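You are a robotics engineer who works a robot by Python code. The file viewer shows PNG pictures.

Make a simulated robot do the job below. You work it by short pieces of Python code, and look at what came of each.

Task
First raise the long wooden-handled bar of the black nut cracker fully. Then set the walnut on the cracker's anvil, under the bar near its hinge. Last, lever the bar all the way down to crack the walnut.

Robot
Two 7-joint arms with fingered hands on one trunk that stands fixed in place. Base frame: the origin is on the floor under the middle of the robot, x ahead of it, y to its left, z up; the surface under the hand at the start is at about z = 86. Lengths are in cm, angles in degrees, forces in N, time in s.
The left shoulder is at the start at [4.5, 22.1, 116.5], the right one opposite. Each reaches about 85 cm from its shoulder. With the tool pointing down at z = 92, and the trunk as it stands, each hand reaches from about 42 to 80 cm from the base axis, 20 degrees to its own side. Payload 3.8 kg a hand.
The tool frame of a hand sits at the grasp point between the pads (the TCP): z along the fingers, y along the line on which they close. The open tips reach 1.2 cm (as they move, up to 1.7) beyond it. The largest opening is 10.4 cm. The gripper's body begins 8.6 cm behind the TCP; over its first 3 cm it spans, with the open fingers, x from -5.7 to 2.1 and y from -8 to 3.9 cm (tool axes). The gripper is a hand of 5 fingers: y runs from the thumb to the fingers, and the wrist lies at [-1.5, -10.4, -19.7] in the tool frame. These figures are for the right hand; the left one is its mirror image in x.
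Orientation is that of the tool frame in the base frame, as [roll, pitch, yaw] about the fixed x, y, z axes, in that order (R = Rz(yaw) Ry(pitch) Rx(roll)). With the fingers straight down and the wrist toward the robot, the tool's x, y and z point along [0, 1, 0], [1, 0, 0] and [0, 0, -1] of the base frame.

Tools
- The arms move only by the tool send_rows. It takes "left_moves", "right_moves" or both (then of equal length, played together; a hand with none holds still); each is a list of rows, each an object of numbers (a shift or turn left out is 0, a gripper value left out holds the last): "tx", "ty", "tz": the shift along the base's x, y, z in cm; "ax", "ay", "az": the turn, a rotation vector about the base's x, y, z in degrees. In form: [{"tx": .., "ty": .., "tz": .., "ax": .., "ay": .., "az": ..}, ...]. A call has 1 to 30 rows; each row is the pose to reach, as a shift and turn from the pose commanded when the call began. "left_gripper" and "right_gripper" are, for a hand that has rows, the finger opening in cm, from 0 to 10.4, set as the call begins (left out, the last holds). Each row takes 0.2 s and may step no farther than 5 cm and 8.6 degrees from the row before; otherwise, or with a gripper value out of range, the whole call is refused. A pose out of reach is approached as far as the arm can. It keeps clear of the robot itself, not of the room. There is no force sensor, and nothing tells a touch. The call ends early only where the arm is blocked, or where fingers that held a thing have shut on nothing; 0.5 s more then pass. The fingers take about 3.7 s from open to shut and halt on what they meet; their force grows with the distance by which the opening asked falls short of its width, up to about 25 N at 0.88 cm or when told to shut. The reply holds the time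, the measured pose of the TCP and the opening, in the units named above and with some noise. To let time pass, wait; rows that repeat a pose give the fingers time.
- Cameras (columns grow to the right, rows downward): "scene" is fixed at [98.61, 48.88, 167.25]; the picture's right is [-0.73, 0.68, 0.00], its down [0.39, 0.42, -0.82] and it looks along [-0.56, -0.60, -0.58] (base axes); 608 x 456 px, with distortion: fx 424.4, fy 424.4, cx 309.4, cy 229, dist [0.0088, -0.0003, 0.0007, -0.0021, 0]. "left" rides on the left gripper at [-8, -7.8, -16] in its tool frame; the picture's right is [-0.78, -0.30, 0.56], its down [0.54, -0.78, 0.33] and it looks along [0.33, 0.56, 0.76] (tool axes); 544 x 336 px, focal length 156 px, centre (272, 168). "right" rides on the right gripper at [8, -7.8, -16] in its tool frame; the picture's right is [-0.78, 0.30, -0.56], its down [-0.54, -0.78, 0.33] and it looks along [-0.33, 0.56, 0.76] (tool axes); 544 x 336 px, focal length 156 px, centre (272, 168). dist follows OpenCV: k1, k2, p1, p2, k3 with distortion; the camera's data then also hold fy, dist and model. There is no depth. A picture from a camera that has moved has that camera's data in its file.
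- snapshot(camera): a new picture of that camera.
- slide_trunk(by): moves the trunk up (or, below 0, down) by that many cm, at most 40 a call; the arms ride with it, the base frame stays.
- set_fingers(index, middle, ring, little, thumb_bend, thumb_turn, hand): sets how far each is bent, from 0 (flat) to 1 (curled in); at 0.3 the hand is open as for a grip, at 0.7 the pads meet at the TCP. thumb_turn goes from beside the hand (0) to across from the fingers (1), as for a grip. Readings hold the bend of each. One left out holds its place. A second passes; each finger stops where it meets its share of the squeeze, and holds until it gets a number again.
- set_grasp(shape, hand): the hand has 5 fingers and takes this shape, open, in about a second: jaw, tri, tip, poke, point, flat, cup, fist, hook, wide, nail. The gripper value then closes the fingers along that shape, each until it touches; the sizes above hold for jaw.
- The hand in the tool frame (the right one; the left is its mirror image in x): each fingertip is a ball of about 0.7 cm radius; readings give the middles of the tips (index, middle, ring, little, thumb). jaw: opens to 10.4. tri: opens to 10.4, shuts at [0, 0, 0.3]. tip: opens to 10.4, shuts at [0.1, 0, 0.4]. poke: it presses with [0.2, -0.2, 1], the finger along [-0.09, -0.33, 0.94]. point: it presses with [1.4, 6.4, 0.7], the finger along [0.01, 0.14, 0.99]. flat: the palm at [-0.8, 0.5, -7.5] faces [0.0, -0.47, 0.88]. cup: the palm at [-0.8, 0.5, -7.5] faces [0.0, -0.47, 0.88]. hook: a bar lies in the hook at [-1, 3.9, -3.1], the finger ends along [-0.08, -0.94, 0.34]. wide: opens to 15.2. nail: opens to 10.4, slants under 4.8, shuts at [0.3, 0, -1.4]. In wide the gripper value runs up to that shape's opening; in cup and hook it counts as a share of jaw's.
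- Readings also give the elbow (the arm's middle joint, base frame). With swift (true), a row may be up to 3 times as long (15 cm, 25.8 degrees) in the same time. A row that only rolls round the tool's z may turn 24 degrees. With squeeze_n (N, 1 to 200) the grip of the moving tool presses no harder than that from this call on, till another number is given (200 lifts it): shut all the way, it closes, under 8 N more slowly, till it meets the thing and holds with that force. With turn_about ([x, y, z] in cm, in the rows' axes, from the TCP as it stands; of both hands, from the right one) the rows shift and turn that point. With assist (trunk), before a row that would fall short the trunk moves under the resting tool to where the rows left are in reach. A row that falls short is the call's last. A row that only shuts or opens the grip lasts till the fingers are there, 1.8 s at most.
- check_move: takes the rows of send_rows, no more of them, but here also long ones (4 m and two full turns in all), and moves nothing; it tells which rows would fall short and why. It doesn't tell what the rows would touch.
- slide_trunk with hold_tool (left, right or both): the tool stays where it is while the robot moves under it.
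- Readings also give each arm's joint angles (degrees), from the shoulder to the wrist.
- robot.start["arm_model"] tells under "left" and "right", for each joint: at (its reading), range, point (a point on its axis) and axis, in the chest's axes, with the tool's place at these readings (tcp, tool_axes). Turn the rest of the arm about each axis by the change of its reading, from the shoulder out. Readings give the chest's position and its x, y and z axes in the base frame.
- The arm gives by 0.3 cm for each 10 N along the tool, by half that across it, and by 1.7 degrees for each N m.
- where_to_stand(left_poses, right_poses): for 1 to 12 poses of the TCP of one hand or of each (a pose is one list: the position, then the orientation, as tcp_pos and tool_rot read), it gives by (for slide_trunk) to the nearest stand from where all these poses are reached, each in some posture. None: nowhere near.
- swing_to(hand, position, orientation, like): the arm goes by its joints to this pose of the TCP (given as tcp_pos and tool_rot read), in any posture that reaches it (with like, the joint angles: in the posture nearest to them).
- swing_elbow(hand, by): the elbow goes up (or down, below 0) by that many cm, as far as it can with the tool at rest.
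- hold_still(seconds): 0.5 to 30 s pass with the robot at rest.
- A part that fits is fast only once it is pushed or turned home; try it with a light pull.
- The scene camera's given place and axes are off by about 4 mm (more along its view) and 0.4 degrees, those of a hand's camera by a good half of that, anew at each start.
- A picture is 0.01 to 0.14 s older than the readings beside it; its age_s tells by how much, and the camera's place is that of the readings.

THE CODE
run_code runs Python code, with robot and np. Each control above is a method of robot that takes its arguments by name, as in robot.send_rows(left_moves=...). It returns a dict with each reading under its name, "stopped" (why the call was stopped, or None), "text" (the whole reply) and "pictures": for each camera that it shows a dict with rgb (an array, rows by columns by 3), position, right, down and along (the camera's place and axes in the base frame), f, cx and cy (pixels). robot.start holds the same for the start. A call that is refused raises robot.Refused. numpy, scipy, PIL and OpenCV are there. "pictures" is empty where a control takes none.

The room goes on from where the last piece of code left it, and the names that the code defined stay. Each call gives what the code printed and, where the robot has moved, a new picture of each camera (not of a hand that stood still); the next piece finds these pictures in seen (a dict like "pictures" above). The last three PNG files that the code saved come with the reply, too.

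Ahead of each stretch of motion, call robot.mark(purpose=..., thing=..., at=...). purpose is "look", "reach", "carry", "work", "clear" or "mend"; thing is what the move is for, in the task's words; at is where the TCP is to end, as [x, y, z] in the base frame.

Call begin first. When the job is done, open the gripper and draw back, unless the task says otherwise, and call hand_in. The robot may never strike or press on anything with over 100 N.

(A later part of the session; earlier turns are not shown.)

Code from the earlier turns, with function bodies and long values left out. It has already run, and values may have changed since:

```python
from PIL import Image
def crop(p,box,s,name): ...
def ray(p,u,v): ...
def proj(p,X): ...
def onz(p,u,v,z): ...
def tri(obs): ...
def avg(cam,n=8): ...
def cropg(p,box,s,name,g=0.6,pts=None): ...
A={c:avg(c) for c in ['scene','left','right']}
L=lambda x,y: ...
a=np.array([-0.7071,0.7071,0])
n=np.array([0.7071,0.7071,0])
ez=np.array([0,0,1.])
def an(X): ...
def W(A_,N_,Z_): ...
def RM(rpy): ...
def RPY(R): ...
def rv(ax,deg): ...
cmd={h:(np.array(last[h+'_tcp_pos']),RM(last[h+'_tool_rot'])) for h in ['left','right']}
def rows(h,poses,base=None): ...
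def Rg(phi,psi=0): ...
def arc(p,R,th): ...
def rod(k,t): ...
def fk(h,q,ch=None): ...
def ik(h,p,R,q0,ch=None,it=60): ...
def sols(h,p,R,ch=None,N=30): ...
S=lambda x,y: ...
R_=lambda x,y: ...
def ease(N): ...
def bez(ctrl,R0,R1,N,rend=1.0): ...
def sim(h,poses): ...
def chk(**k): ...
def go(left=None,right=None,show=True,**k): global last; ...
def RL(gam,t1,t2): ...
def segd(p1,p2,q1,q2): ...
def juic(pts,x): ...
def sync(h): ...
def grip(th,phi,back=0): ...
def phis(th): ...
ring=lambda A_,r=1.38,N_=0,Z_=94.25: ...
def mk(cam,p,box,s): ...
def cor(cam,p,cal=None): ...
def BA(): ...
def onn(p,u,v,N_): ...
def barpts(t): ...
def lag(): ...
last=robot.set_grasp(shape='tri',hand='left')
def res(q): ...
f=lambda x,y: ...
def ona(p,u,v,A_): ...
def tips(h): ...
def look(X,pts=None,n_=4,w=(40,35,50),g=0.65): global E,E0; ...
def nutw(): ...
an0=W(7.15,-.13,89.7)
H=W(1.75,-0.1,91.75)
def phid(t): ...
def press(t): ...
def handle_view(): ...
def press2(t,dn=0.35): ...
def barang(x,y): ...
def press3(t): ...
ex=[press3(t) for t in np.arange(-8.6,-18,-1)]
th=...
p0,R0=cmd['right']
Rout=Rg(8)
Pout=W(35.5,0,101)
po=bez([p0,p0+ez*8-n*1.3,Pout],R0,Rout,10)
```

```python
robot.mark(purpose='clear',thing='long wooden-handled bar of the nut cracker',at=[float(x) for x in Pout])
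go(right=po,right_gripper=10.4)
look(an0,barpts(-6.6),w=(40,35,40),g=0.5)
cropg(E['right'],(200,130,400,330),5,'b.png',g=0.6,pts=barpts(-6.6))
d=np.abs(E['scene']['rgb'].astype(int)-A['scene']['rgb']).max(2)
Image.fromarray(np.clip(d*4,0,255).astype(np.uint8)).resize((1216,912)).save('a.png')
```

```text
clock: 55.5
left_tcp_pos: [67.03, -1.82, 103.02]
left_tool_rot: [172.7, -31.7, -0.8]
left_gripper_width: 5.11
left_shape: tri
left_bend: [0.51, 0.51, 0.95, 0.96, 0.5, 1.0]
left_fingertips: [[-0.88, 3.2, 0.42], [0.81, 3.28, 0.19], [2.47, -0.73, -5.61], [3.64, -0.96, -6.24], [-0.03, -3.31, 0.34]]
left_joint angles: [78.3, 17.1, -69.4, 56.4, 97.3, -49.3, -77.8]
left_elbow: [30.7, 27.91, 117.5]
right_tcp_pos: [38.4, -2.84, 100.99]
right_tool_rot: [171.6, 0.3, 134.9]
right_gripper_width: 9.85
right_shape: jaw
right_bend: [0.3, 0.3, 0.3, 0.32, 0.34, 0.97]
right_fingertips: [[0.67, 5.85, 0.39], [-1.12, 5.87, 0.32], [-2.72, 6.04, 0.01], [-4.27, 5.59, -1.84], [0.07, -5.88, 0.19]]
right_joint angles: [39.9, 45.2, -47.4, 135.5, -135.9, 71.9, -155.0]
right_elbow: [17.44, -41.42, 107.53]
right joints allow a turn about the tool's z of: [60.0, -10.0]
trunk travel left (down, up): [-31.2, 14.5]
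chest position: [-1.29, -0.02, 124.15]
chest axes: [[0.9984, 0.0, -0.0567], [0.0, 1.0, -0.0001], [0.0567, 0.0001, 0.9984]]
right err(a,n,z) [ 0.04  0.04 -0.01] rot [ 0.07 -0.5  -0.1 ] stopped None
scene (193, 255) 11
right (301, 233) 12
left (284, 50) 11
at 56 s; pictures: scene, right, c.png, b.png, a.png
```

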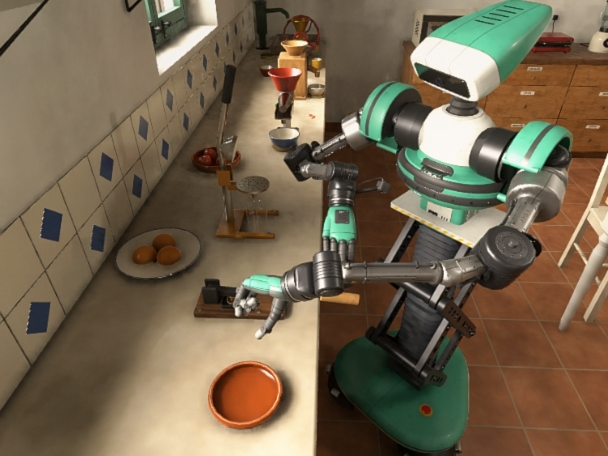

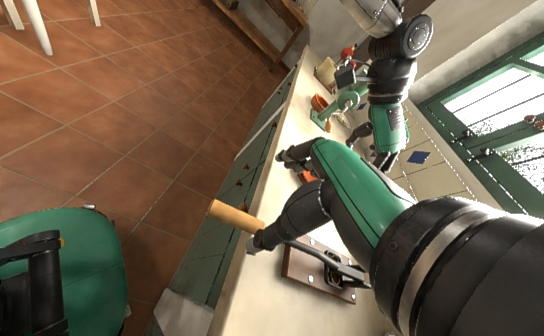

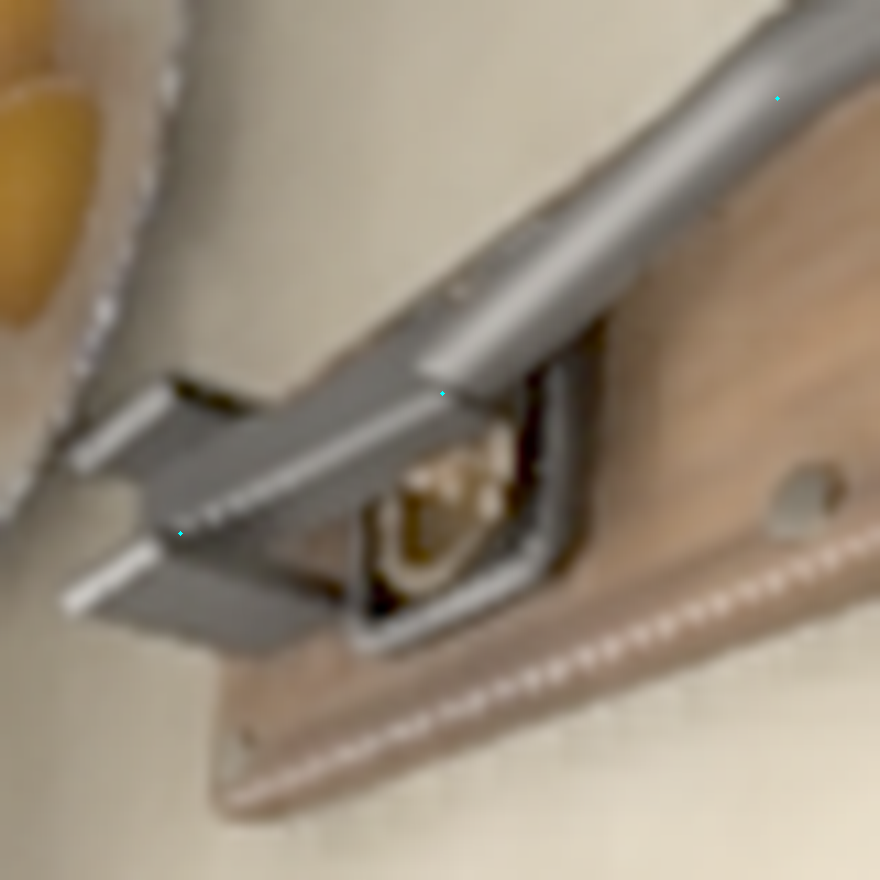

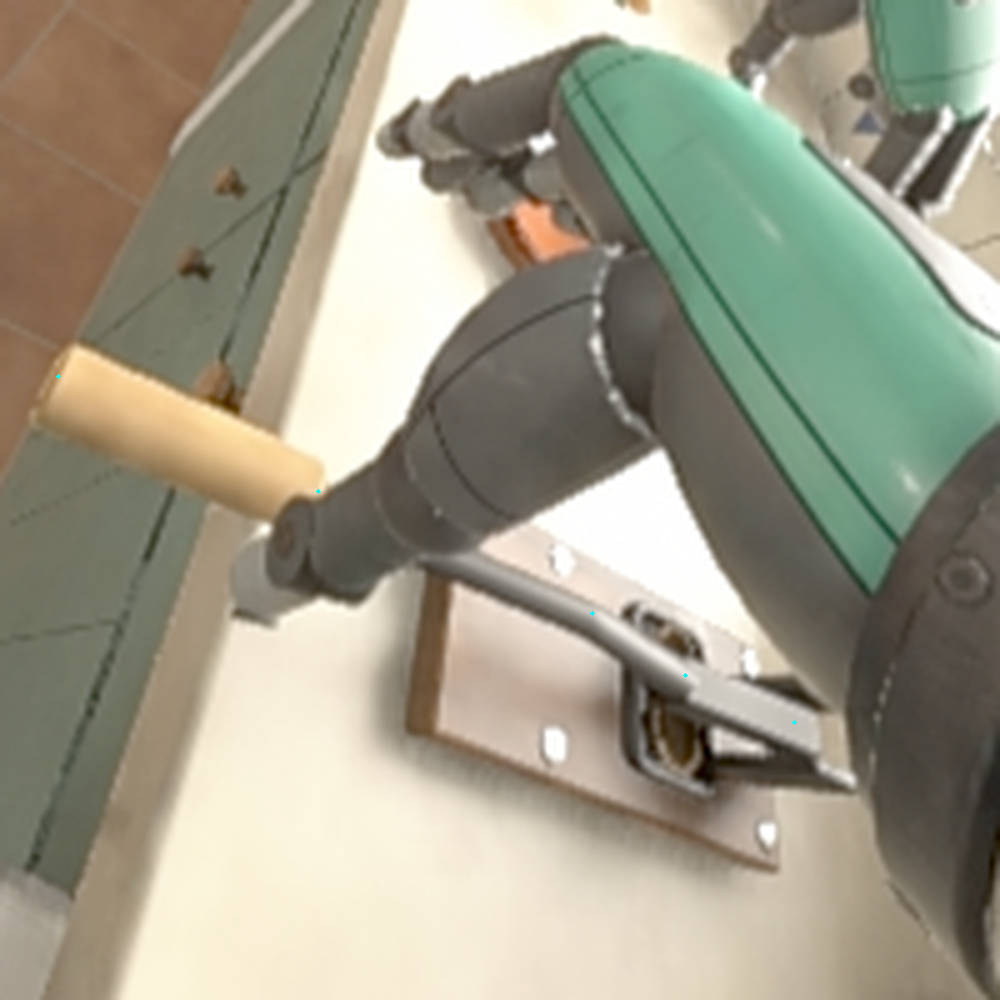

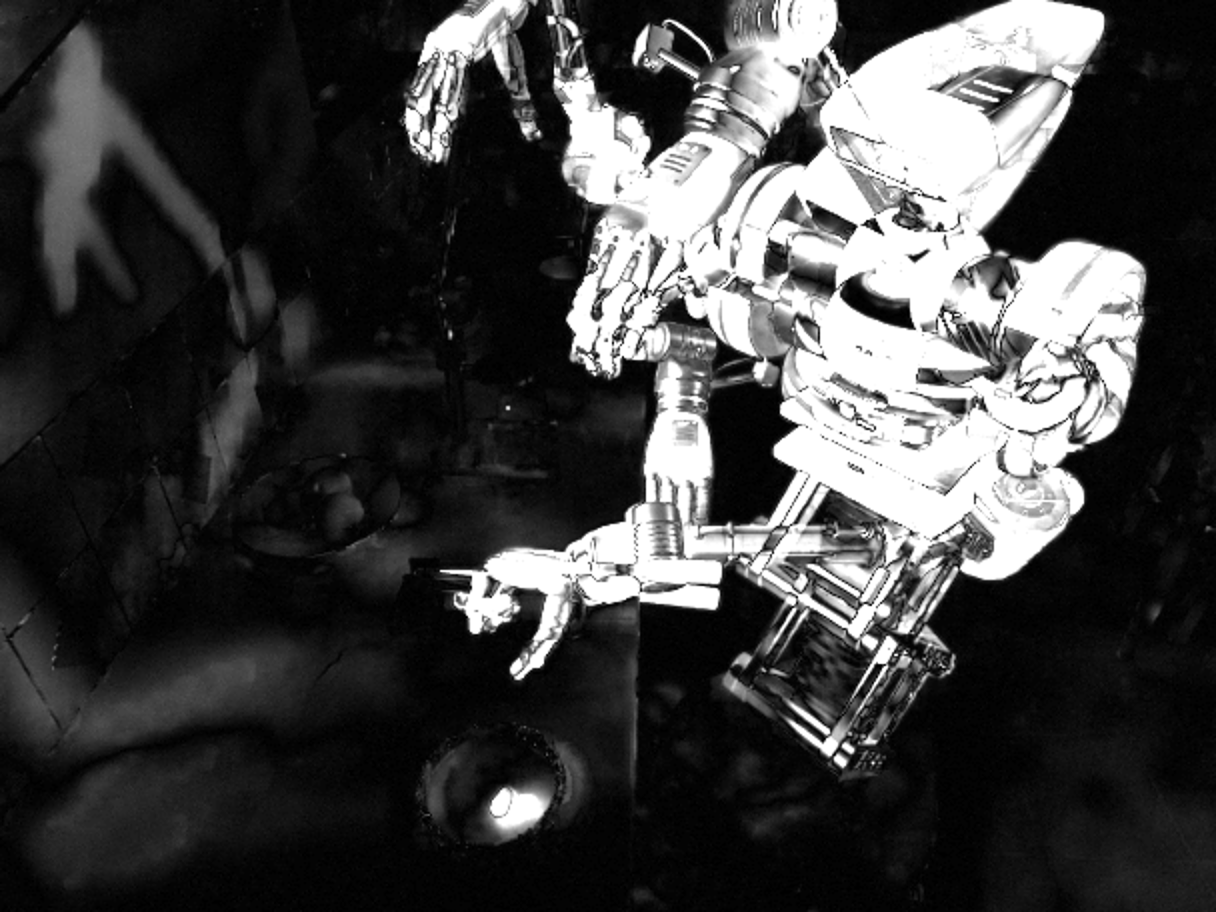

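Request:
hand_in()

```text
Handed in.
```

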